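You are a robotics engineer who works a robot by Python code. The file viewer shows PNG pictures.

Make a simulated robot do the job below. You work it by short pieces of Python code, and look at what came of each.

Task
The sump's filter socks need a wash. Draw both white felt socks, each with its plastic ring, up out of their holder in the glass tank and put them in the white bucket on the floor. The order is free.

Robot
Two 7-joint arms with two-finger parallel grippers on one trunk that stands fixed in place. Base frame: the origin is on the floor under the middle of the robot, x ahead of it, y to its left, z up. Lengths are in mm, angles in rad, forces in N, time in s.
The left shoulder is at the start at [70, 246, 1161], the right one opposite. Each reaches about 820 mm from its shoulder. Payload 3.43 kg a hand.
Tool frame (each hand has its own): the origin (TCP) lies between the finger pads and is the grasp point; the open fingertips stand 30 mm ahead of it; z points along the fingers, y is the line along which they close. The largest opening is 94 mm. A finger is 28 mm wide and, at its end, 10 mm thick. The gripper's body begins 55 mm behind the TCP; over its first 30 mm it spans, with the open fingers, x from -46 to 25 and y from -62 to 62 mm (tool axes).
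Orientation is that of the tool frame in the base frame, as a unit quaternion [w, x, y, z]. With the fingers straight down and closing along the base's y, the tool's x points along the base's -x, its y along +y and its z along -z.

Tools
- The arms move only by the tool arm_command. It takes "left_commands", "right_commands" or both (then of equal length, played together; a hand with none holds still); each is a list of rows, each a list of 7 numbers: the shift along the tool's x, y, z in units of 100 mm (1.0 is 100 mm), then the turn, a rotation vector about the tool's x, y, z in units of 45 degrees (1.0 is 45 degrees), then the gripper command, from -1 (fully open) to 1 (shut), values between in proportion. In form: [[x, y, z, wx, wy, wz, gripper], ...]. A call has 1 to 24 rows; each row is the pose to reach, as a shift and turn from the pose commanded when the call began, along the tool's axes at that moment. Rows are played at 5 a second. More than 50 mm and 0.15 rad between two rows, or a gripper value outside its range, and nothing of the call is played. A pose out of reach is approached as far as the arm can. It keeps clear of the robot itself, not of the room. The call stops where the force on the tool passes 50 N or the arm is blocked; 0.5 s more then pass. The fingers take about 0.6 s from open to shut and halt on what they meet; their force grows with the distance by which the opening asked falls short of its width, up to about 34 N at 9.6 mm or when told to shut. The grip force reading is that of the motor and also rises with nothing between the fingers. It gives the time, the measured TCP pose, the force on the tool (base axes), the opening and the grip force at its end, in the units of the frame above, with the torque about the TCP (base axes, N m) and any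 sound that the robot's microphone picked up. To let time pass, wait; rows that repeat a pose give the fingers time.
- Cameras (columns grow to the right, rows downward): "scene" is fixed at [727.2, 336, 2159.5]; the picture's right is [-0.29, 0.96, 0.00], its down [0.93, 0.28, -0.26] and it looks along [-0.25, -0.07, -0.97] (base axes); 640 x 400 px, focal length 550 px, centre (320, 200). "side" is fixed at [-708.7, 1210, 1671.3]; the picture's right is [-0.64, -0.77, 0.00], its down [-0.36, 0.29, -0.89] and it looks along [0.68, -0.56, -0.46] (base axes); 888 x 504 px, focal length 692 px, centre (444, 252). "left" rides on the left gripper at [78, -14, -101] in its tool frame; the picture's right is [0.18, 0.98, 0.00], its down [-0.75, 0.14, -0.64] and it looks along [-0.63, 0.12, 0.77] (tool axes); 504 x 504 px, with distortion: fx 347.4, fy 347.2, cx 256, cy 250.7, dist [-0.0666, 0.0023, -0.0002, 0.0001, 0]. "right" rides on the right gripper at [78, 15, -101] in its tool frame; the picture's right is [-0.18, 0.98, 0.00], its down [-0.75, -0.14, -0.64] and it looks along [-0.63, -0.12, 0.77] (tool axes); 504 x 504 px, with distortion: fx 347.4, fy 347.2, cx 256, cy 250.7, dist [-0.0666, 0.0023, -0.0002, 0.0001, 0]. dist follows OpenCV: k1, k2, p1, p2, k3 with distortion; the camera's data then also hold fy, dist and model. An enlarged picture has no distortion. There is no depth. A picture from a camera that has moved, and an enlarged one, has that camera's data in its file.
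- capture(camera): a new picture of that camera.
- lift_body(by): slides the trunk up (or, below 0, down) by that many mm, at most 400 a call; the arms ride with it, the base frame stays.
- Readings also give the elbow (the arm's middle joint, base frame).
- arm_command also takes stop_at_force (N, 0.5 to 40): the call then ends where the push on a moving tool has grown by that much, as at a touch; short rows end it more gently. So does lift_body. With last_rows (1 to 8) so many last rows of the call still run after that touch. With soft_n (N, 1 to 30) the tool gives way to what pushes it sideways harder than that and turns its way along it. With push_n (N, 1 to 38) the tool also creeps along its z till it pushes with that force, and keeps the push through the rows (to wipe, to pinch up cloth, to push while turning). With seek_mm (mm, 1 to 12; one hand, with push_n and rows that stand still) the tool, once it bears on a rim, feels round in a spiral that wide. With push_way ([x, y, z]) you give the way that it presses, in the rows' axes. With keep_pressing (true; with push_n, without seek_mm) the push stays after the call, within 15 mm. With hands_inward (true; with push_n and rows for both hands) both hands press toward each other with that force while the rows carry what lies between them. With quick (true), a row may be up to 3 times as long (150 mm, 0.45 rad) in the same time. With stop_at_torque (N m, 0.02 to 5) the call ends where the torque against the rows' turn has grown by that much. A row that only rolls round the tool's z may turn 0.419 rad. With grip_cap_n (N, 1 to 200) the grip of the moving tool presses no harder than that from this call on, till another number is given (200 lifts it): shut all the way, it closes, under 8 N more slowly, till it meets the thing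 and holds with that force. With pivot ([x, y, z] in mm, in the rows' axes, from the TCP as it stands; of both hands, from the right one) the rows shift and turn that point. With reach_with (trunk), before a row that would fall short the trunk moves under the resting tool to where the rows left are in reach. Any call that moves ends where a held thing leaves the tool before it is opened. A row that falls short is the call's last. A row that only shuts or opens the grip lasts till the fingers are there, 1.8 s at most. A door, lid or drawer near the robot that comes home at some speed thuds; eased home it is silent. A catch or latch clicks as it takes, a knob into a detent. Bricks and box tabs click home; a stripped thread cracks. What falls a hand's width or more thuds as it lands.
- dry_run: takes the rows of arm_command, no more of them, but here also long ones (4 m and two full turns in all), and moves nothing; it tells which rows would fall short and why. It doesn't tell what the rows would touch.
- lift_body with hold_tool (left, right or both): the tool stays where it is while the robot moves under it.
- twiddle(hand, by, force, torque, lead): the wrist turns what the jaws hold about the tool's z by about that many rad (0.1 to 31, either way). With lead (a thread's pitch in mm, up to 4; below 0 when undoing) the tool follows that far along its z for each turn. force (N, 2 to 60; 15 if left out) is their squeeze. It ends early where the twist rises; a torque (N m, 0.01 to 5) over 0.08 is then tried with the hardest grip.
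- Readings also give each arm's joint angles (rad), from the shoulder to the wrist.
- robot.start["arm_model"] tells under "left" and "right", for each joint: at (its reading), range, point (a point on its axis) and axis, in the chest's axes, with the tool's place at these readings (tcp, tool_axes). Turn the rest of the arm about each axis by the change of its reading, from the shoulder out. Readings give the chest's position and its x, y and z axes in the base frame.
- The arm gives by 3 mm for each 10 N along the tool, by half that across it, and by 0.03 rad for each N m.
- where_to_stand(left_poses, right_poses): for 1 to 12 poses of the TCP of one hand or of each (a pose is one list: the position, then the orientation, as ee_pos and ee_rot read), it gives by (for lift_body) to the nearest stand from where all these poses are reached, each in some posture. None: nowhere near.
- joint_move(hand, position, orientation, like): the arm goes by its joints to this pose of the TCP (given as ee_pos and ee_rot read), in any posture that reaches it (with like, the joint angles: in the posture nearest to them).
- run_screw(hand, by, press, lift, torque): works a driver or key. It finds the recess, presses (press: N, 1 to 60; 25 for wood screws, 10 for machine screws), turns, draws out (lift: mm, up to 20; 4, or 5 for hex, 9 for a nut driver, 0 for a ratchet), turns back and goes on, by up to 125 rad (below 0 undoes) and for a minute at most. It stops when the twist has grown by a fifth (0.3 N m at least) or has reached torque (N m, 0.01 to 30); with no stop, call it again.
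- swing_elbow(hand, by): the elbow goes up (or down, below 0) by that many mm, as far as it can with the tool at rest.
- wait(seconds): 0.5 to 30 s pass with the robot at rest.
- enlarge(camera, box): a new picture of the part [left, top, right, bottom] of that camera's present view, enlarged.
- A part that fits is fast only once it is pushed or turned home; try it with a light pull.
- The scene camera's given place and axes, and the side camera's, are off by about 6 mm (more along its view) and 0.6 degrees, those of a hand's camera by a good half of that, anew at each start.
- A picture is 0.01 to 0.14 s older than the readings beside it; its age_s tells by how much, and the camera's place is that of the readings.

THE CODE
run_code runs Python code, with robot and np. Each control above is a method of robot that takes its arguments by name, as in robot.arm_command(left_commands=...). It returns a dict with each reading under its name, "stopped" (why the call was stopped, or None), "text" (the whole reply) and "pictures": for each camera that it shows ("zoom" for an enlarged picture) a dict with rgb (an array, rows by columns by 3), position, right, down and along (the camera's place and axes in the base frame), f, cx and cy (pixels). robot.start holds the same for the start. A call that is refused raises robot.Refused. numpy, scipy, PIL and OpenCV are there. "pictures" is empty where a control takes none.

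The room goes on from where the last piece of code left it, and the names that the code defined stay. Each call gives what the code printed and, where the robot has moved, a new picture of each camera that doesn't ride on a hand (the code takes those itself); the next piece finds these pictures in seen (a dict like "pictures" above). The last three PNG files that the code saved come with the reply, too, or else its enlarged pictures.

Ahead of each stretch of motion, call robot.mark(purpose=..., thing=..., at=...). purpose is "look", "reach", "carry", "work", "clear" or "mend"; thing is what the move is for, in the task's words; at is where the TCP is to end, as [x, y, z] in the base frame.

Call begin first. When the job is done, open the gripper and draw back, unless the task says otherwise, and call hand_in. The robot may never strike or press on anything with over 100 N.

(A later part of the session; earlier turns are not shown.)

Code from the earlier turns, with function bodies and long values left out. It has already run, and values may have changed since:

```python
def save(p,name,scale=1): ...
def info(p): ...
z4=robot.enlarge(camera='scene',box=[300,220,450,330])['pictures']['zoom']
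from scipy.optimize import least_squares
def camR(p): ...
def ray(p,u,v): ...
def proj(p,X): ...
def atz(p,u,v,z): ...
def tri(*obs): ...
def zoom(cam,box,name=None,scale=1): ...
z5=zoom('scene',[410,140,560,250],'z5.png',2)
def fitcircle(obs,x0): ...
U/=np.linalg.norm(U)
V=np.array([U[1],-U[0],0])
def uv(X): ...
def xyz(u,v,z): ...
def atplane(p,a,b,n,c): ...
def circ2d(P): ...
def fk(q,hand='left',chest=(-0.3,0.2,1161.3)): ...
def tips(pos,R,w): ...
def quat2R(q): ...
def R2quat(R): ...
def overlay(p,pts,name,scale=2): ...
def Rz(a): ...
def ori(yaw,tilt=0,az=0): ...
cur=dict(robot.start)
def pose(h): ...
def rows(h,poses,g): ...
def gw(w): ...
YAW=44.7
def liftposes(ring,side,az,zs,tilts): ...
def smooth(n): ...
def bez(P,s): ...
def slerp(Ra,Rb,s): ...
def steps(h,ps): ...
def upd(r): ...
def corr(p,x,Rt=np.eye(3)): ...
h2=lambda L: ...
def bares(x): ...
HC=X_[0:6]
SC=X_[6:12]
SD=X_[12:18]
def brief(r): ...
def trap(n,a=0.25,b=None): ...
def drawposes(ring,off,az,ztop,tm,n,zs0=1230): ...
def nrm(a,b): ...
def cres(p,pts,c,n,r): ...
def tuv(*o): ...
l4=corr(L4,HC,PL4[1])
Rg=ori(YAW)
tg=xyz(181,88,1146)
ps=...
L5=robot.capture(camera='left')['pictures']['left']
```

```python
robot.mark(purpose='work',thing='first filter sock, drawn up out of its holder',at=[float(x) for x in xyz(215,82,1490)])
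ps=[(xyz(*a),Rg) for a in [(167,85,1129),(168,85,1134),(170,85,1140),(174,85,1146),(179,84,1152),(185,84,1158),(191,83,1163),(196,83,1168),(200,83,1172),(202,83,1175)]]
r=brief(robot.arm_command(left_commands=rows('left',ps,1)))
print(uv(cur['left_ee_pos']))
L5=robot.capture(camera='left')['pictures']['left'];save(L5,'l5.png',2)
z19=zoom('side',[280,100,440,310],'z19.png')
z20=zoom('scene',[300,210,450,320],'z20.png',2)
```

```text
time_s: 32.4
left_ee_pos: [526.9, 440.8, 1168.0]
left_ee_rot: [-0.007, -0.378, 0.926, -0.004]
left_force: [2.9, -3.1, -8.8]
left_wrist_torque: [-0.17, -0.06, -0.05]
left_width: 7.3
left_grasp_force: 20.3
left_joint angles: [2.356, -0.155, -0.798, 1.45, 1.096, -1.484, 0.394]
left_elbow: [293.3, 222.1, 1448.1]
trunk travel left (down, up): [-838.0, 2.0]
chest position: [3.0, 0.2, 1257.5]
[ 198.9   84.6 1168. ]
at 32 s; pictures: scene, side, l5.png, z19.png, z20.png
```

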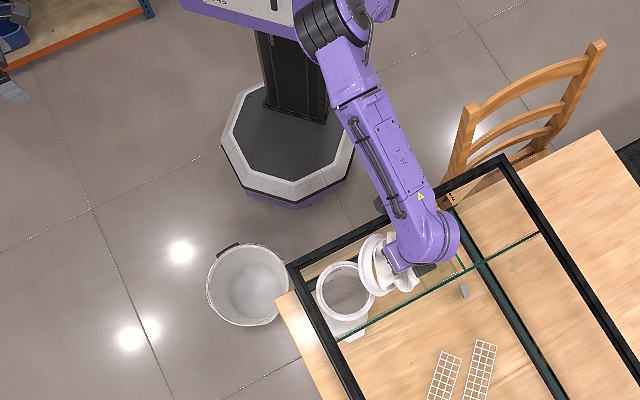

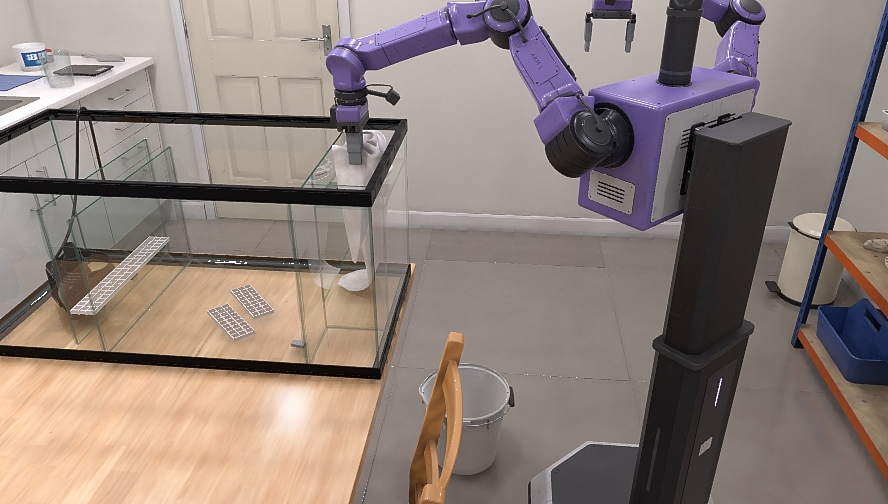

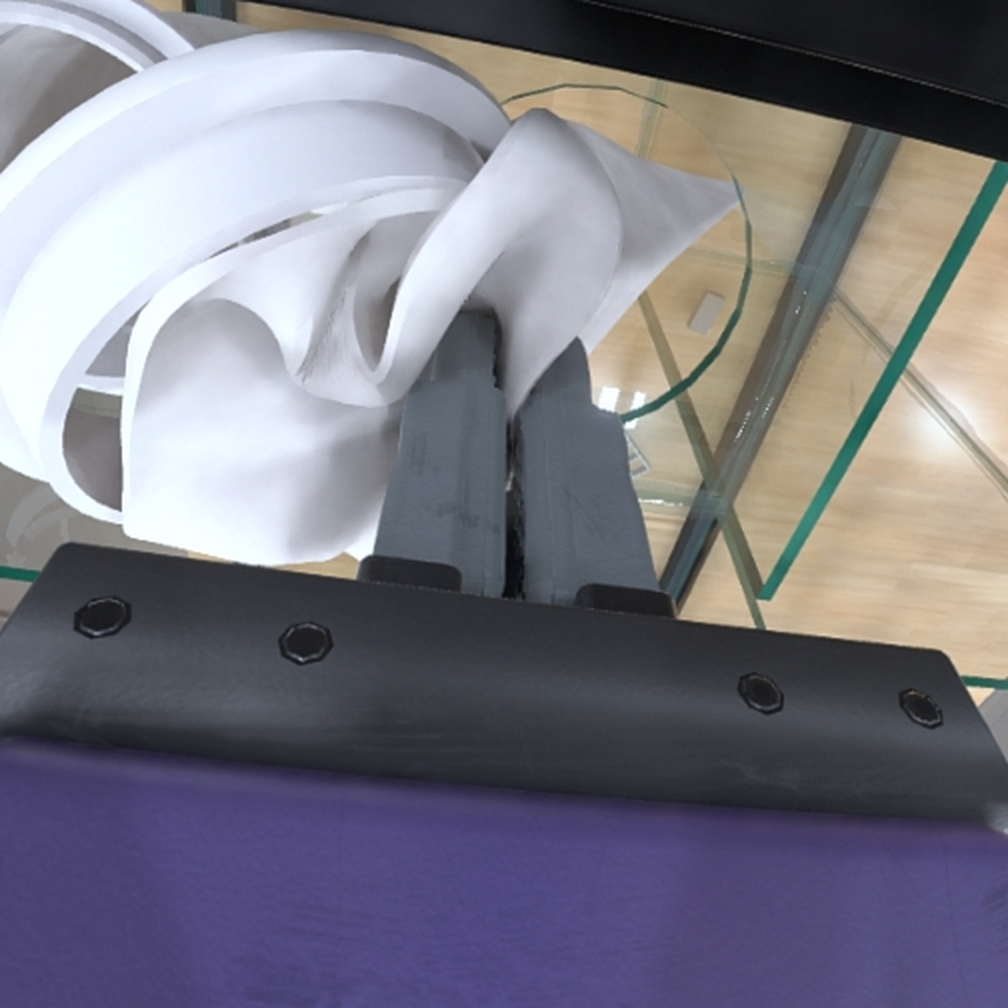

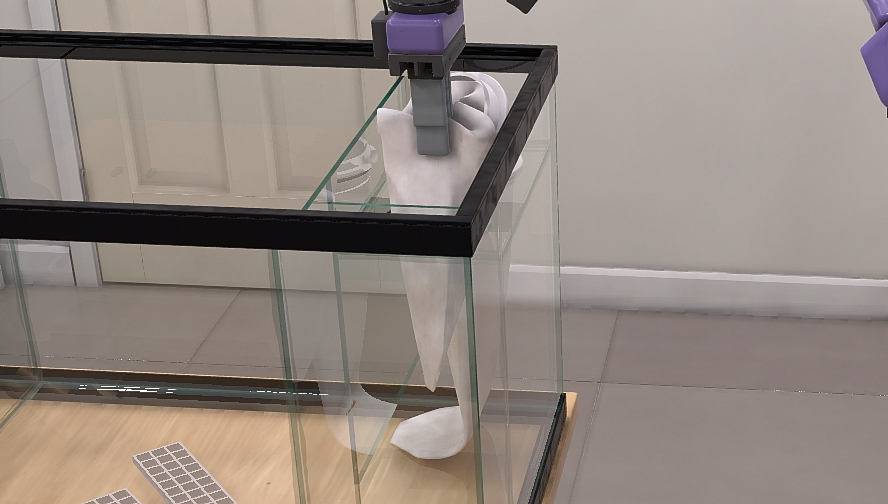

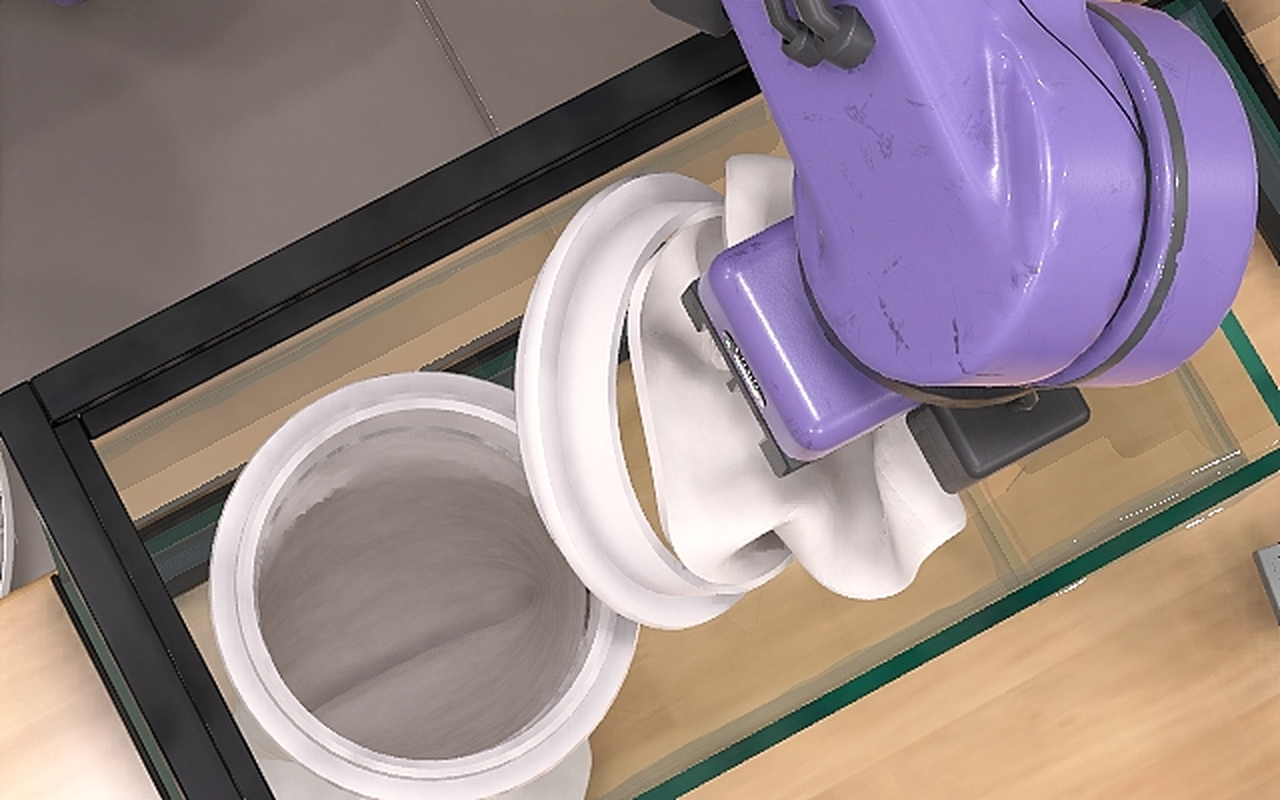

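```python
print('tip',[uv(atplane(corr(z19,SD),432,390,U,u)) for u in (190,210,230)])
PL6=pose('left')
z21=zoom('side',[315,150,405,240],'z21.png')
z22=zoom('side',[315,200,405,280],'z22.png')
Z6=zoom('left',[200,10,420,230],'lz6.png',2)
s20=corr(z20,SC);l5=corr(L5,HC,PL6[1])
a=h2([(720,196),(665,172),(600,192),(548,258),(520,340),(517,430),(540,520),(590,592),(665,630),(740,597)])
b=h2([(0,178),(70,115),(170,60),(300,31),(400,43),(470,80),(508,118)])
s=least_squares(lambda x:cres(s20,a,x[:3],nrm(*x[3:5]),58)+cres(l5,b,x[:3],nrm(*x[3:5]),58),[*xyz(150,80,1130),1.4,.4])
n=nrm(*s.x[3:5]);print(uv(s.x[:3]),s.x[3:],np.degrees(np.arccos(n[2])),np.round(s.fun,1))
dn=np.array([0,0,-1.]);dn=dn-n*(dn@n);dn/=np.linalg.norm(dn);print('lowest flange',uv(s.x[:3]+57.5*dn),'skirt low',uv(s.x[:3]+47*dn+23*n))
```

```text
tip [array([190. , 107.2, 880.6]), array([210. , 102.2, 891.7]), array([230. ,  97.2, 902.7])]
[ 154.    74.5 1144.4] [0.83825583 0.59270503] 45.752865385333116 [-0.3 -0.  -0.2 -0.3  0.8  0.9 -0.1 -1.7 -1.  -0.5 -0.9 -0.5  0.   0.3 -0.2 -0.9 -0.9]
lowest flange [ 186.8   97.7 1103.2] skirt low [ 194.3  103.  1126.7]
at 32 s; pictures: z21.png, z22.png, lz6.png
```

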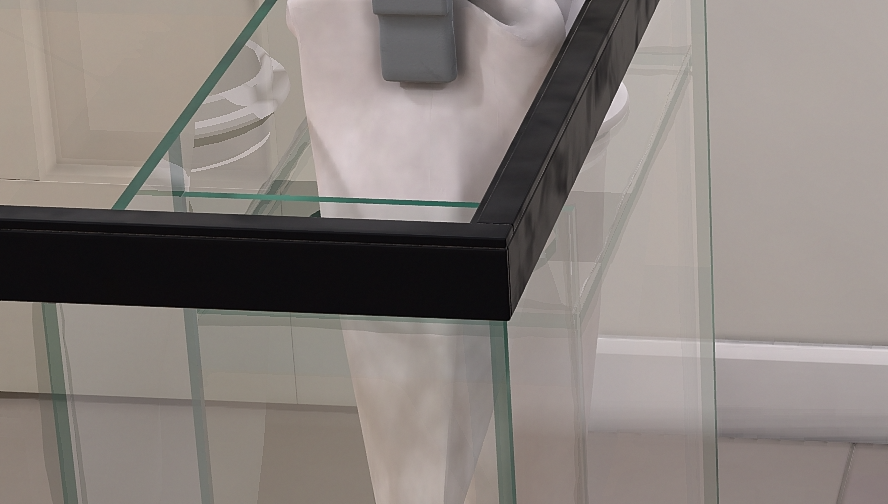

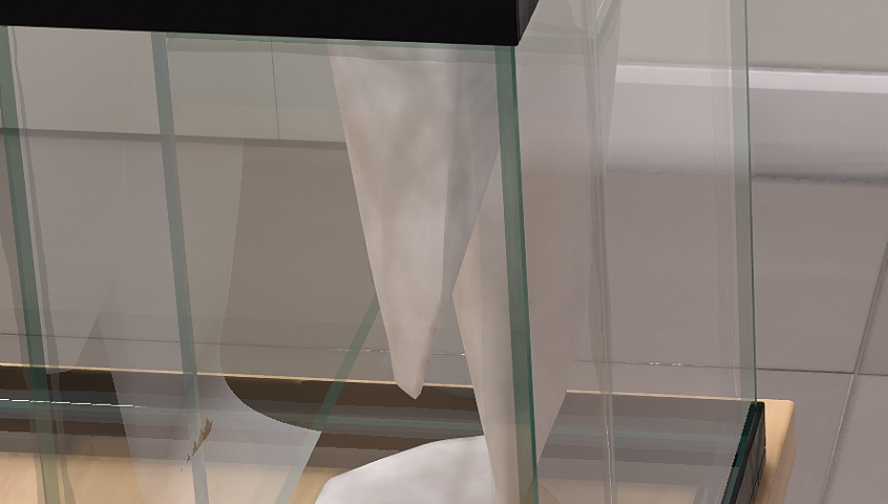

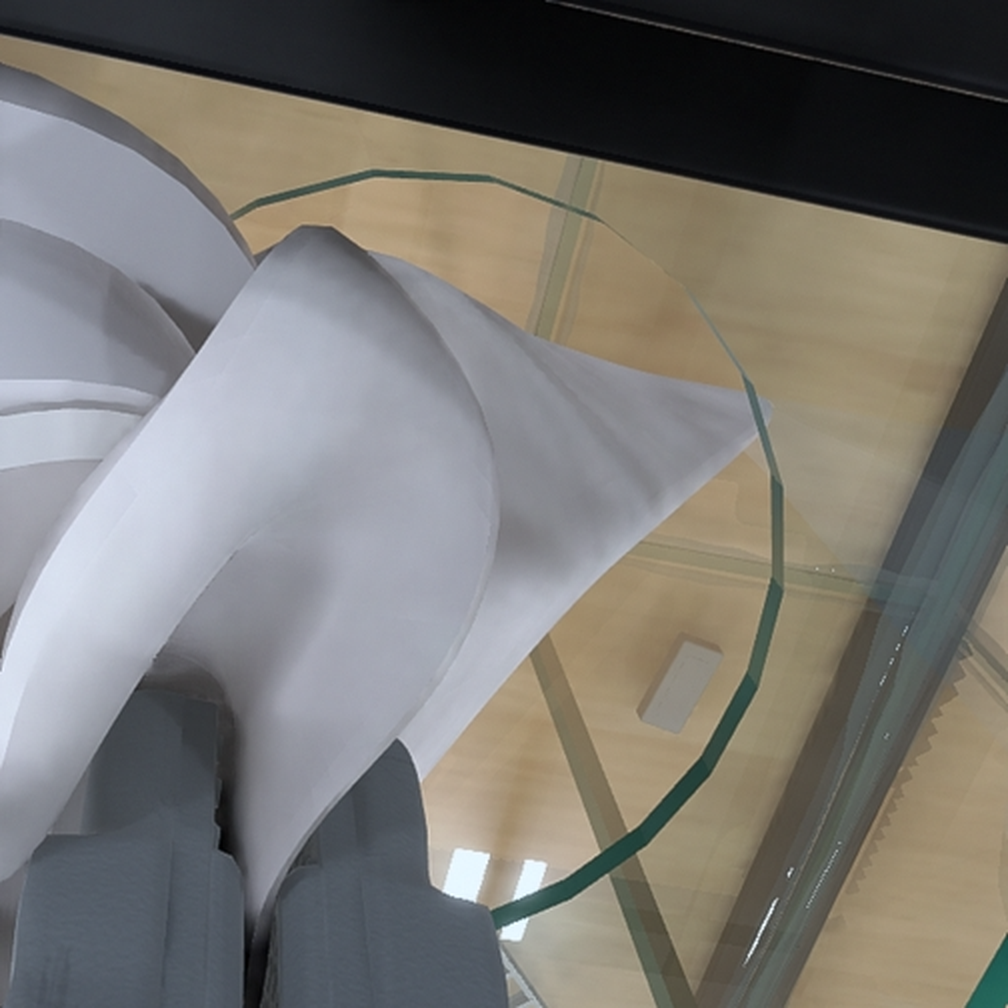

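```python
robot.mark(purpose='mend',thing='first filter sock, caught on the edge of its hole',at=[float(x) for x in xyz(238,84,1137)])
cur['left_ee_pos']=xyz(202,83,1175).tolist();cur['left_ee_rot']=R2quat(Rg)
path=[(206,83,1172),(211,83,1168),(217,83,1163),(222,83,1158),(227,84,1152),(231,84,1147),(235,84,1142),(238,84,1137)]
r=brief(robot.arm_command(left_commands=rows('left',[(xyz(*a),Rg) for a in path],1)))
def F(): f=np.array(cur['left_force']);return np.round([f@U,f@V,f[2]],1)
print(uv(cur['left_ee_pos']),F())
L5=robot.capture(camera='left')['pictures']['left'];save(L5,'l5.png',2)
z19=zoom('side',[280,100,440,310],'z19.png')
z20=zoom('scene',[300,210,450,320],'z20.png',2)
```

```text
time_s: 34.6
left_ee_pos: [498.1, 469.1, 1134.4]
left_ee_rot: [-0.005, -0.378, 0.926, 0.0]
left_force: [0.7, 0.4, -0.8]
left_wrist_torque: [-0.04, -0.01, -0.02]
left_width: 6.6
left_grasp_force: 17.9
left_joint angles: [2.335, -0.117, -0.815, 1.541, 1.072, -1.358, 0.248]
left_elbow: [292.3, 232.3, 1443.7]
trunk travel left (down, up): [-838.0, 2.0]
chest position: [0.3, -0.7, 1257.4]
[ 239.3   84.1 1134.4] [-0.2  0.8 -0.8]
at 35 s; pictures: scene, side, l5.png, z19.png, z20.png
```

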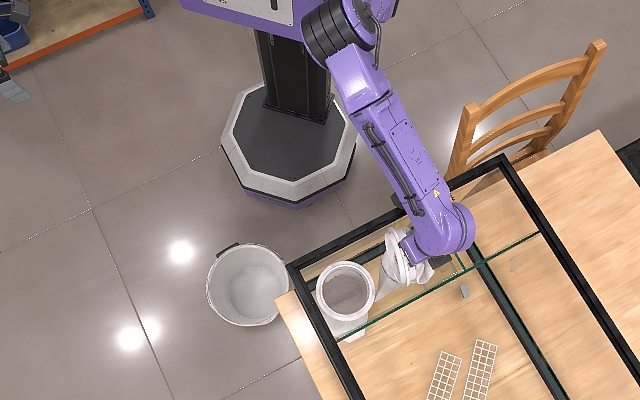

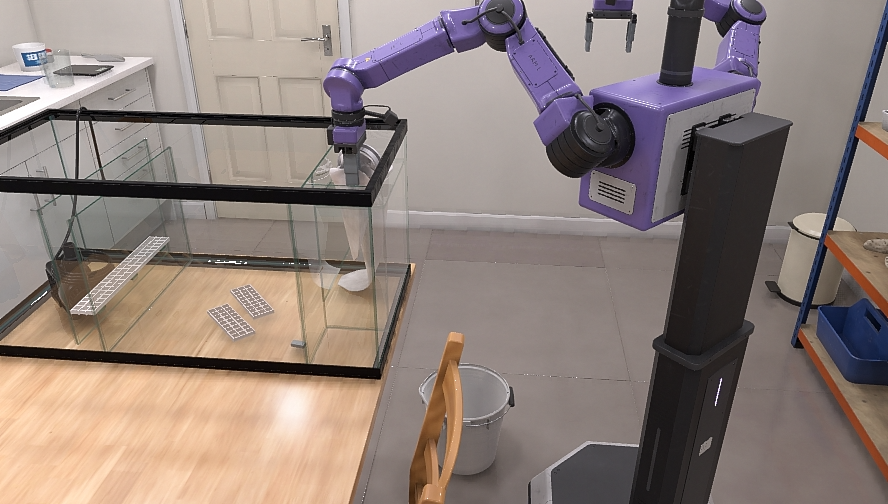

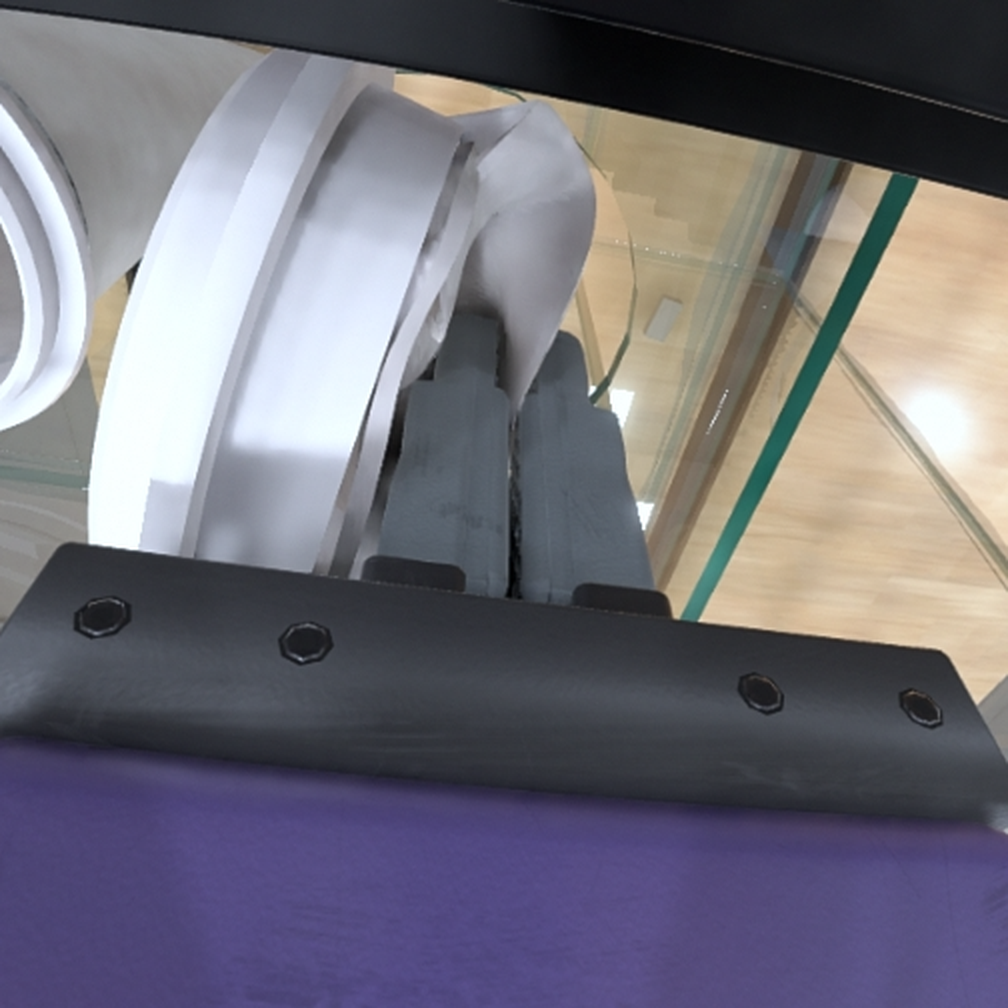

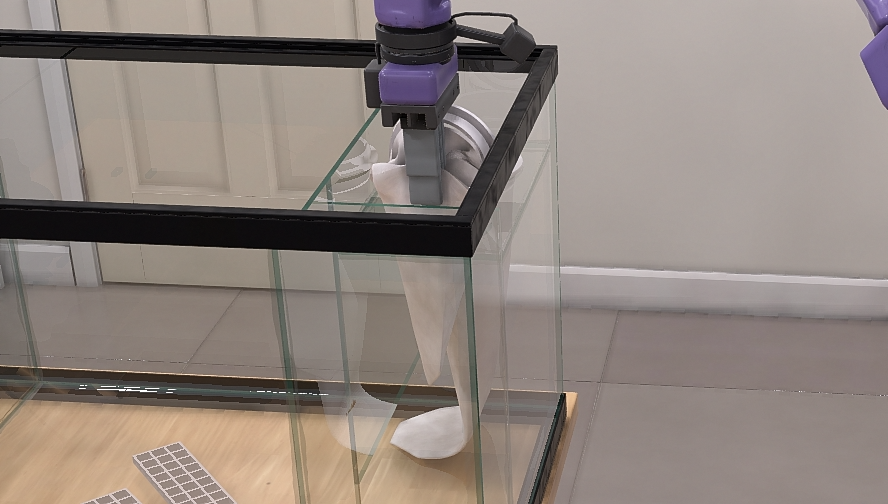

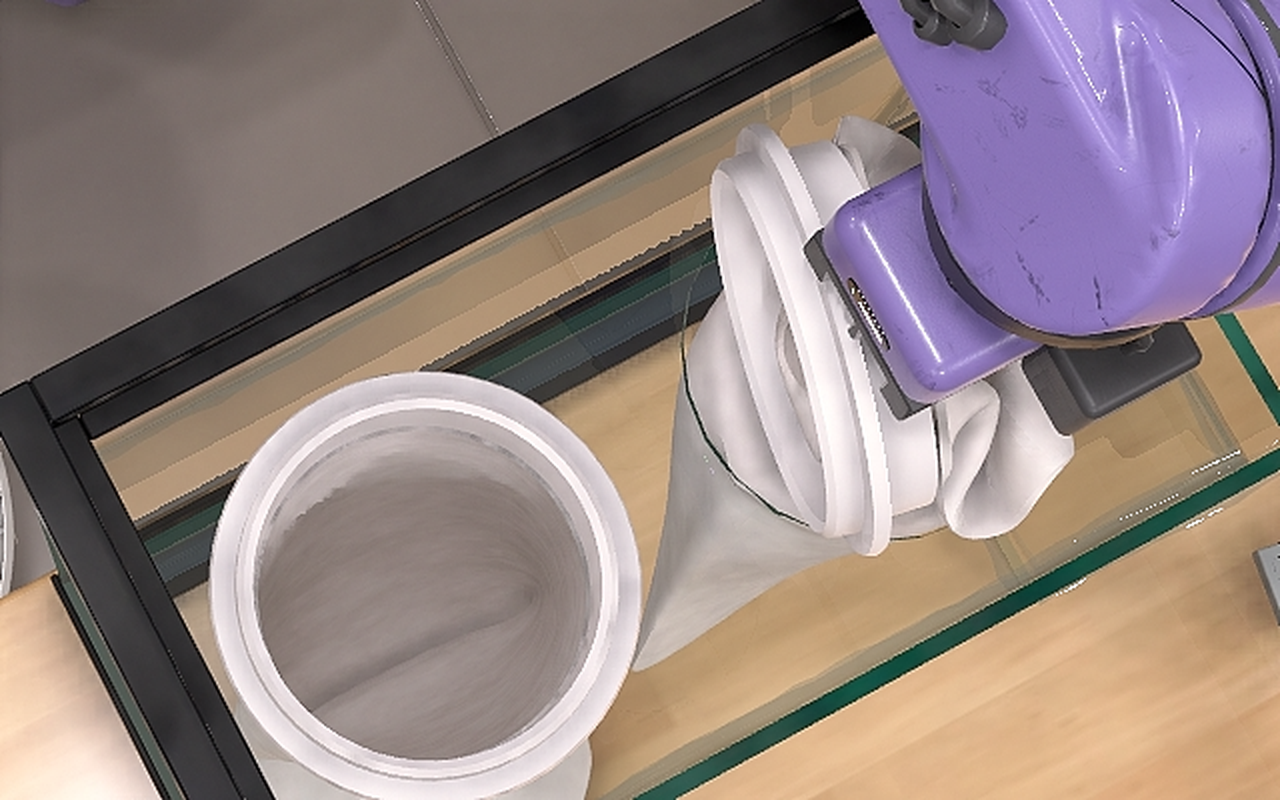

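```python
print([uv(atz(corr(z20,SC),320,334,z)) for z in (880,930,980)])
robot.mark(purpose='work',thing='first filter sock, drawn up out of its holder',at=[float(x) for x in xyz(230,110,1490)])
cur['left_ee_pos']=xyz(238,84,1137).tolist();cur['left_ee_rot']=R2quat(Rg)
path=[(238-0.4*i,84+3.2*i,1137+9*i) for i in range(1,12)]
r=brief(robot.arm_command(left_commands=rows('left',[(xyz(*a),Rg) for a in path],1),stop_at_force=6))
print(uv(cur['left_ee_pos']),F())
def look():
    global L5,z19,z20
    L5=robot.capture(camera='left')['pictures']['left'];save(L5,'l5.png',2)
    z19=zoom('side',[280,80,440,290],'z19.png')
    z20=zoom('scene',[300,200,460,320],'z20.png',2)
look()
```

```text
[array([150.5, 123.2, 880. ]), array([143.9, 124.4, 930. ]), array([137.3, 125.6, 980. ])]
time_s: 38.1
left_ee_pos: [517.6, 482.2, 1190.2]
left_ee_rot: [-0.007, -0.378, 0.926, -0.001]
left_force: [1.3, -2.0, -4.3]
left_wrist_torque: [-0.06, 0.03, -0.05]
left_width: 6.6
left_grasp_force: 17.5
left_joint angles: [2.367, -0.066, -0.843, 1.37, 1.066, -1.55, 0.389]
left_elbow: [286.0, 248.7, 1455.4]
trunk travel left (down, up): [-838.0, 2.0]
chest position: [0.4, -0.5, 1257.7]
stopped in row 8 (left hand): the force on the tool changed by as much as was asked; the commanded pose now lies on the row's line, as far along as the tool got
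[ 234.9  107.1 1190.2] [-2.3 -0.5 -4.3]
at 38 s; pictures: scene, side, l5.png, z19.png, z20.png
```

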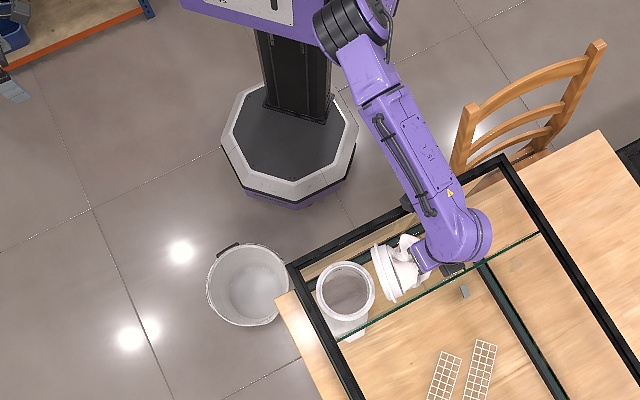

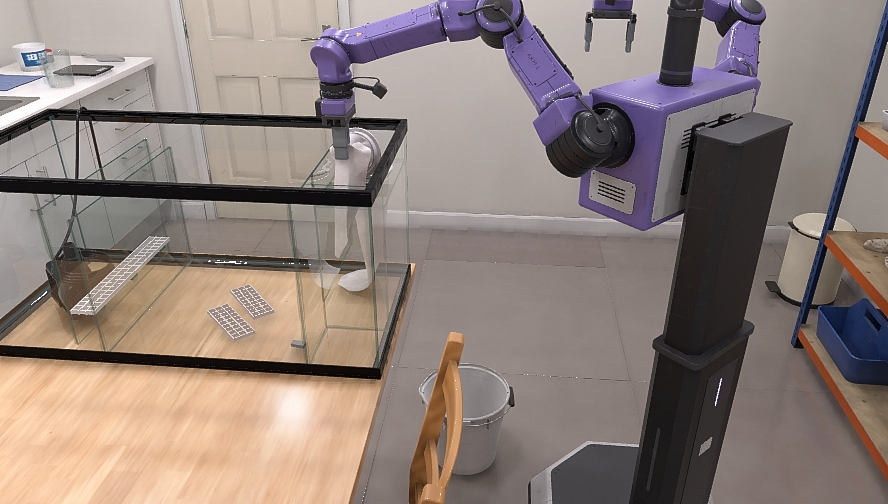

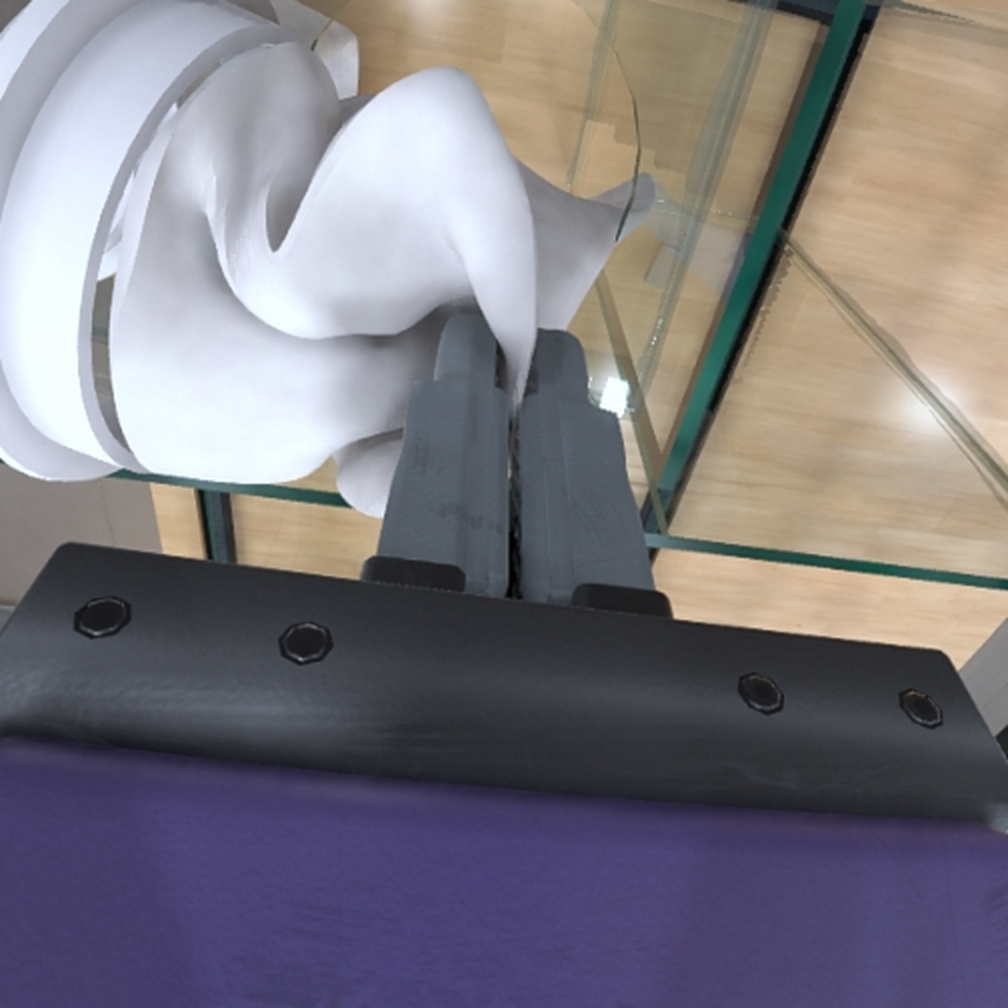

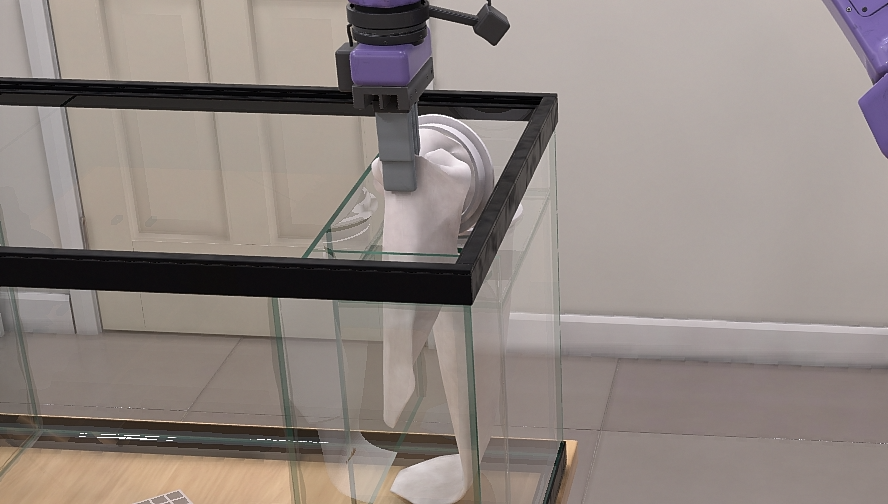

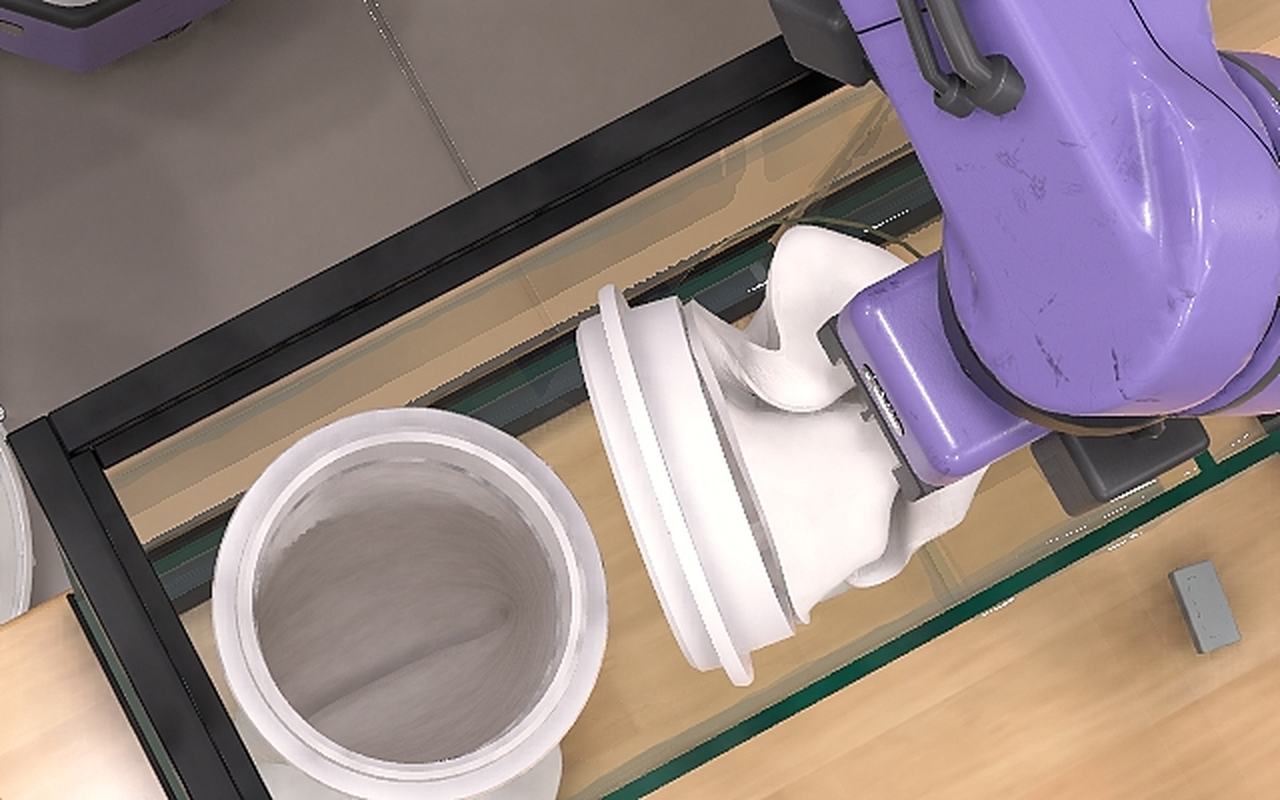

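```python
r=brief(robot.wait(seconds=0.6));print(F())
PL7=pose('left')
Z7=zoom('left',[100,0,240,100],'lz7.png',2)
z21=zoom('side',[305,120,405,215],'z21.png')
z22=zoom('side',[305,195,405,275],'z22.png')
l5=corr(L5,HC,PL7[1])
t=np.radians(np.arange(0,360,15));H=np.array([xyz(221+51.2*np.cos(a),81.8+51.2*np.sin(a),1076) for a in t])
for a,h,q in zip(np.degrees(t),H,proj(l5,H)*2): print(round(a),uv(h),q.round())
```

```text
time_s: 38.8
left_ee_pos: [517.8, 482.2, 1190.1]
left_ee_rot: [-0.006, -0.379, 0.925, -0.001]
left_force: [1.5, -2.5, -3.8]
left_mean force: [0.82, -2.13, -4.01]
left_wrist_torque: [-0.07, 0.04, -0.06]
left_width: 6.6
left_grasp_force: 17.5
left_joint angles: [2.367, -0.066, -0.843, 1.37, 1.065, -1.548, 0.387]
left_elbow: [286.0, 248.7, 1455.4]
trunk travel left (down, up): [-838.0, 2.0]
chest position: [0.6, -0.4, 1257.6]
[-2.8 -0.7 -3.8]
0 [ 272.2   81.8 1076. ] [630. 195.]
15 [ 270.5   95.1 1076. ] [613. 237.]
30 [ 265.3  107.4 1076. ] [588. 272.]
45 [ 257.2  118.  1076. ] [556. 298.]
60 [ 246.6  126.1 1076. ] [520. 315.]
75 [ 234.3  131.3 1076. ] [481. 323.]
90 [ 221.  133. 1076.] [441. 322.]
105 [ 207.7  131.3 1076. ] [402. 311.]
120 [ 195.4  126.1 1076. ] [366. 290.]
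135 [ 184.8  118.  1076. ] [334. 261.]
150 [ 176.7  107.4 1076. ] [309. 224.]
165 [ 171.5   95.1 1076. ] [292. 180.]
180 [ 169.8   81.8 1076. ] [286. 132.]
195 [ 171.5   68.5 1076. ] [293.  82.]
210 [ 176.7   56.2 1076. ] [313.  36.]
225 [ 184.8   45.6 1076. ] [345.  -4.]
240 [ 195.4   37.5 1076. ] [388. -33.]
255 [ 207.7   32.3 1076. ] [439. -46.]
270 [ 221.    30.6 1076. ] [491. -43.]
285 [ 234.3   32.3 1076. ] [541. -25.]
300 [ 246.6   37.5 1076. ] [583.   8.]
315 [ 257.2   45.6 1076. ] [614.  51.]
330 [ 265.3   56.2 1076. ] [632.  99.]
345 [ 270.5   68.5 1076. ] [637. 148.]
at 39 s; pictures: scene, side, lz7.png, z21.png, z22.png
```

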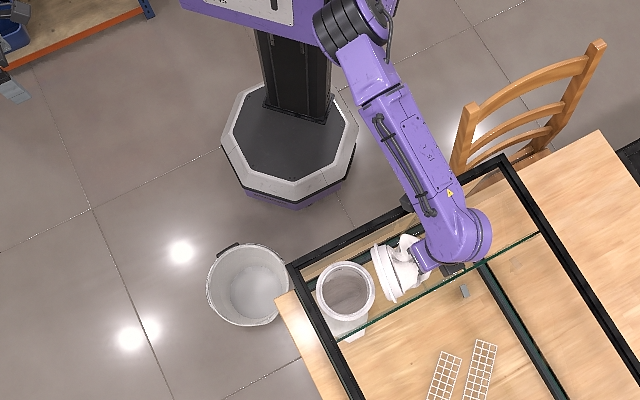

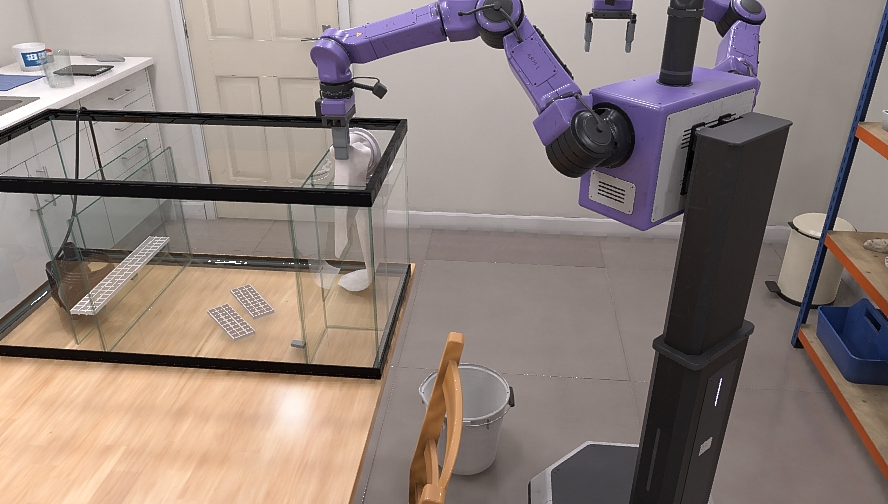

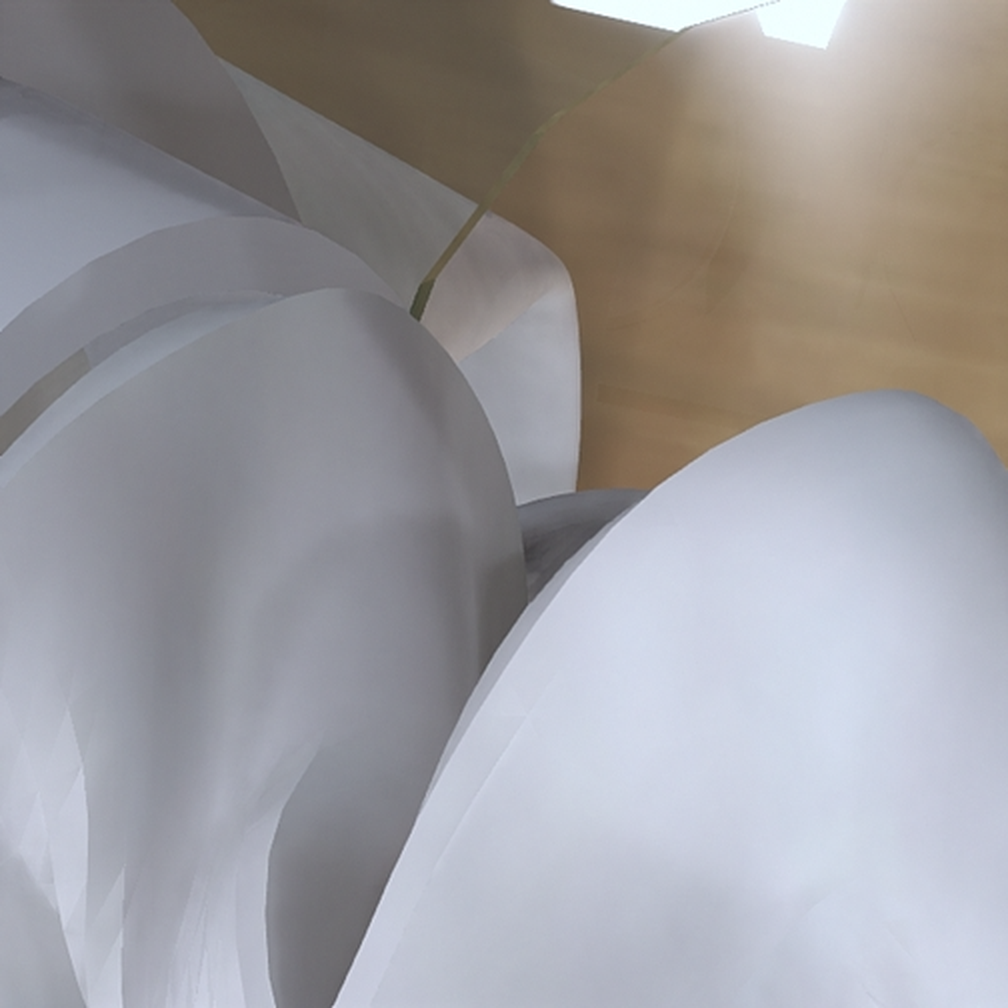

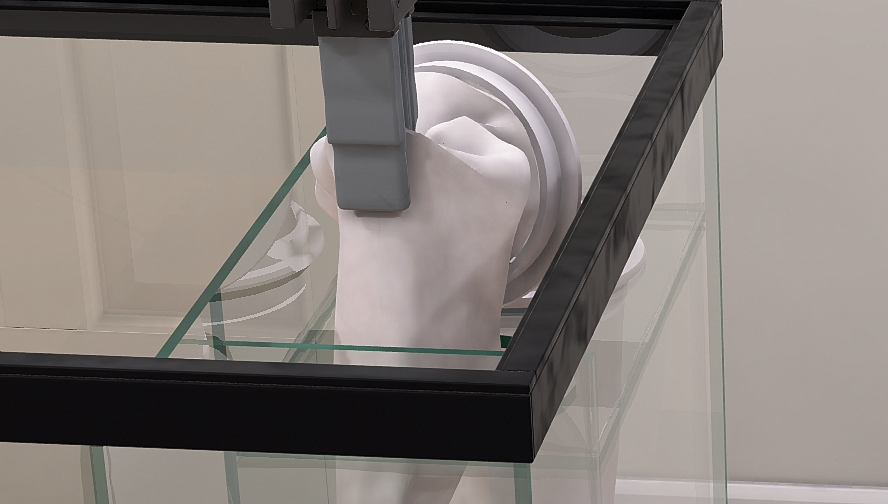

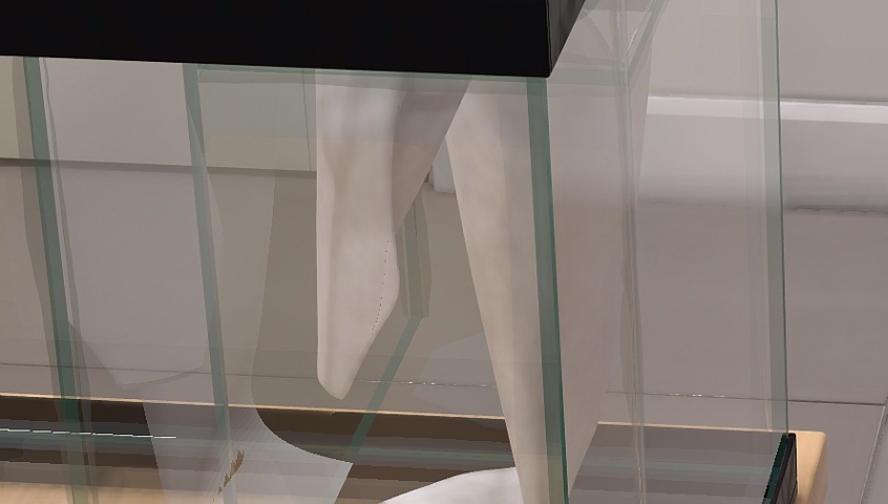

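```python
for z in (1110,1120,1130,1140,1150):
    print(z,'hand now',uv(atz(l5,836/2,10/2,z)),uv(atz(l5,662/2,470/2,z)),'L4',uv(atz(l4,1000/2,185/2,z)),uv(atz(l4,852/2,447/2,z)),'scene',uv(atz(corr(z5,SC),210/2,476/2,z)),'baffle',uv(atz(l5,900/2,563/2,z)),uv(atz(corr(z4,SC),900/2,577/2,z)))
```

```text
1110 hand now [ 299.3   25.  1110. ] [ 300.   156.6 1110. ] L4 [ 302.    37.9 1110. ] [ 303.2  151.6 1110. ] scene [ 299.1   11.9 1110. ] baffle [ 404.9  182.9 1110. ] [ 181.8  155.6 1110. ]
1120 hand now [ 295.2   25.3 1120. ] [ 295.8  149.8 1120. ] L4 [ 294.7   36.6 1120. ] [ 295.9  145.7 1120. ] scene [ 296.1   13.3 1120. ] baffle [ 395.1  174.6 1120. ] [ 179.9  155.6 1120. ]
1130 hand now [ 291.1   25.6 1130. ] [ 291.7  143.  1130. ] L4 [ 287.4   35.4 1130. ] [ 288.6  139.9 1130. ] scene [ 293.    14.6 1130. ] baffle [ 385.3  166.4 1130. ] [ 178.   155.5 1130. ]
1140 hand now [ 287.    25.9 1140. ] [ 287.6  136.1 1140. ] L4 [ 280.2   34.2 1140. ] [ 281.3  134.1 1140. ] scene [ 290.   16. 1140.] baffle [ 375.5  158.2 1140. ] [ 176.1  155.5 1140. ]
1150 hand now [ 282.9   26.2 1150. ] [ 283.4  129.3 1150. ] L4 [ 272.9   33.  1150. ] [ 274.   128.2 1150. ] scene [ 287.    17.4 1150. ] baffle [ 365.7  149.9 1150. ] [ 174.1  155.5 1150. ]
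at 39 s; pictures: none, as the robot has not moved
```

```python
robot.mark(purpose='mend',thing='first filter sock, caught on the edge of its hole',at=[float(x) for x in xyz(292,98,1162)])
path=[(242,105,1184),(249,103,1177),(256,101,1171),(263,100,1165),(270,99,1162),(276,98,1162),(281,98,1162),(285,98,1162),(289,98,1162),(292,98,1162)]
r=brief(robot.arm_command(left_commands=rows('left',[(xyz(*a),Rg) for a in path],1),stop_at_force=11))
print(uv(cur['left_ee_pos']),F());look()
```

```text
time_s: 42.4
left_ee_pos: [479.0, 507.0, 1161.9]
left_ee_rot: [0.0, -0.375, 0.927, -0.003]
left_force: [6.0, -8.3, -6.4]
left_wrist_torque: [-0.19, -0.03, -0.16]
left_width: 6.7
left_grasp_force: 18.2
left_joint angles: [2.395, -0.042, -0.869, 1.529, 1.03, -1.396, 0.195]
left_elbow: [281.2, 259.1, 1459.2]
trunk travel left (down, up): [-838.0, 2.0]
chest position: [2.8, -0.7, 1258.8]
stopped in row 10 (left hand): the force on the tool changed by as much as was asked; the commanded pose now lies on the row's line, as far along as the tool got
[ 279.7   97.1 1161.9] [-10.1  -1.6  -6.4]
at 43 s; pictures: scene, side, l5.png, z19.png, z20.png
```

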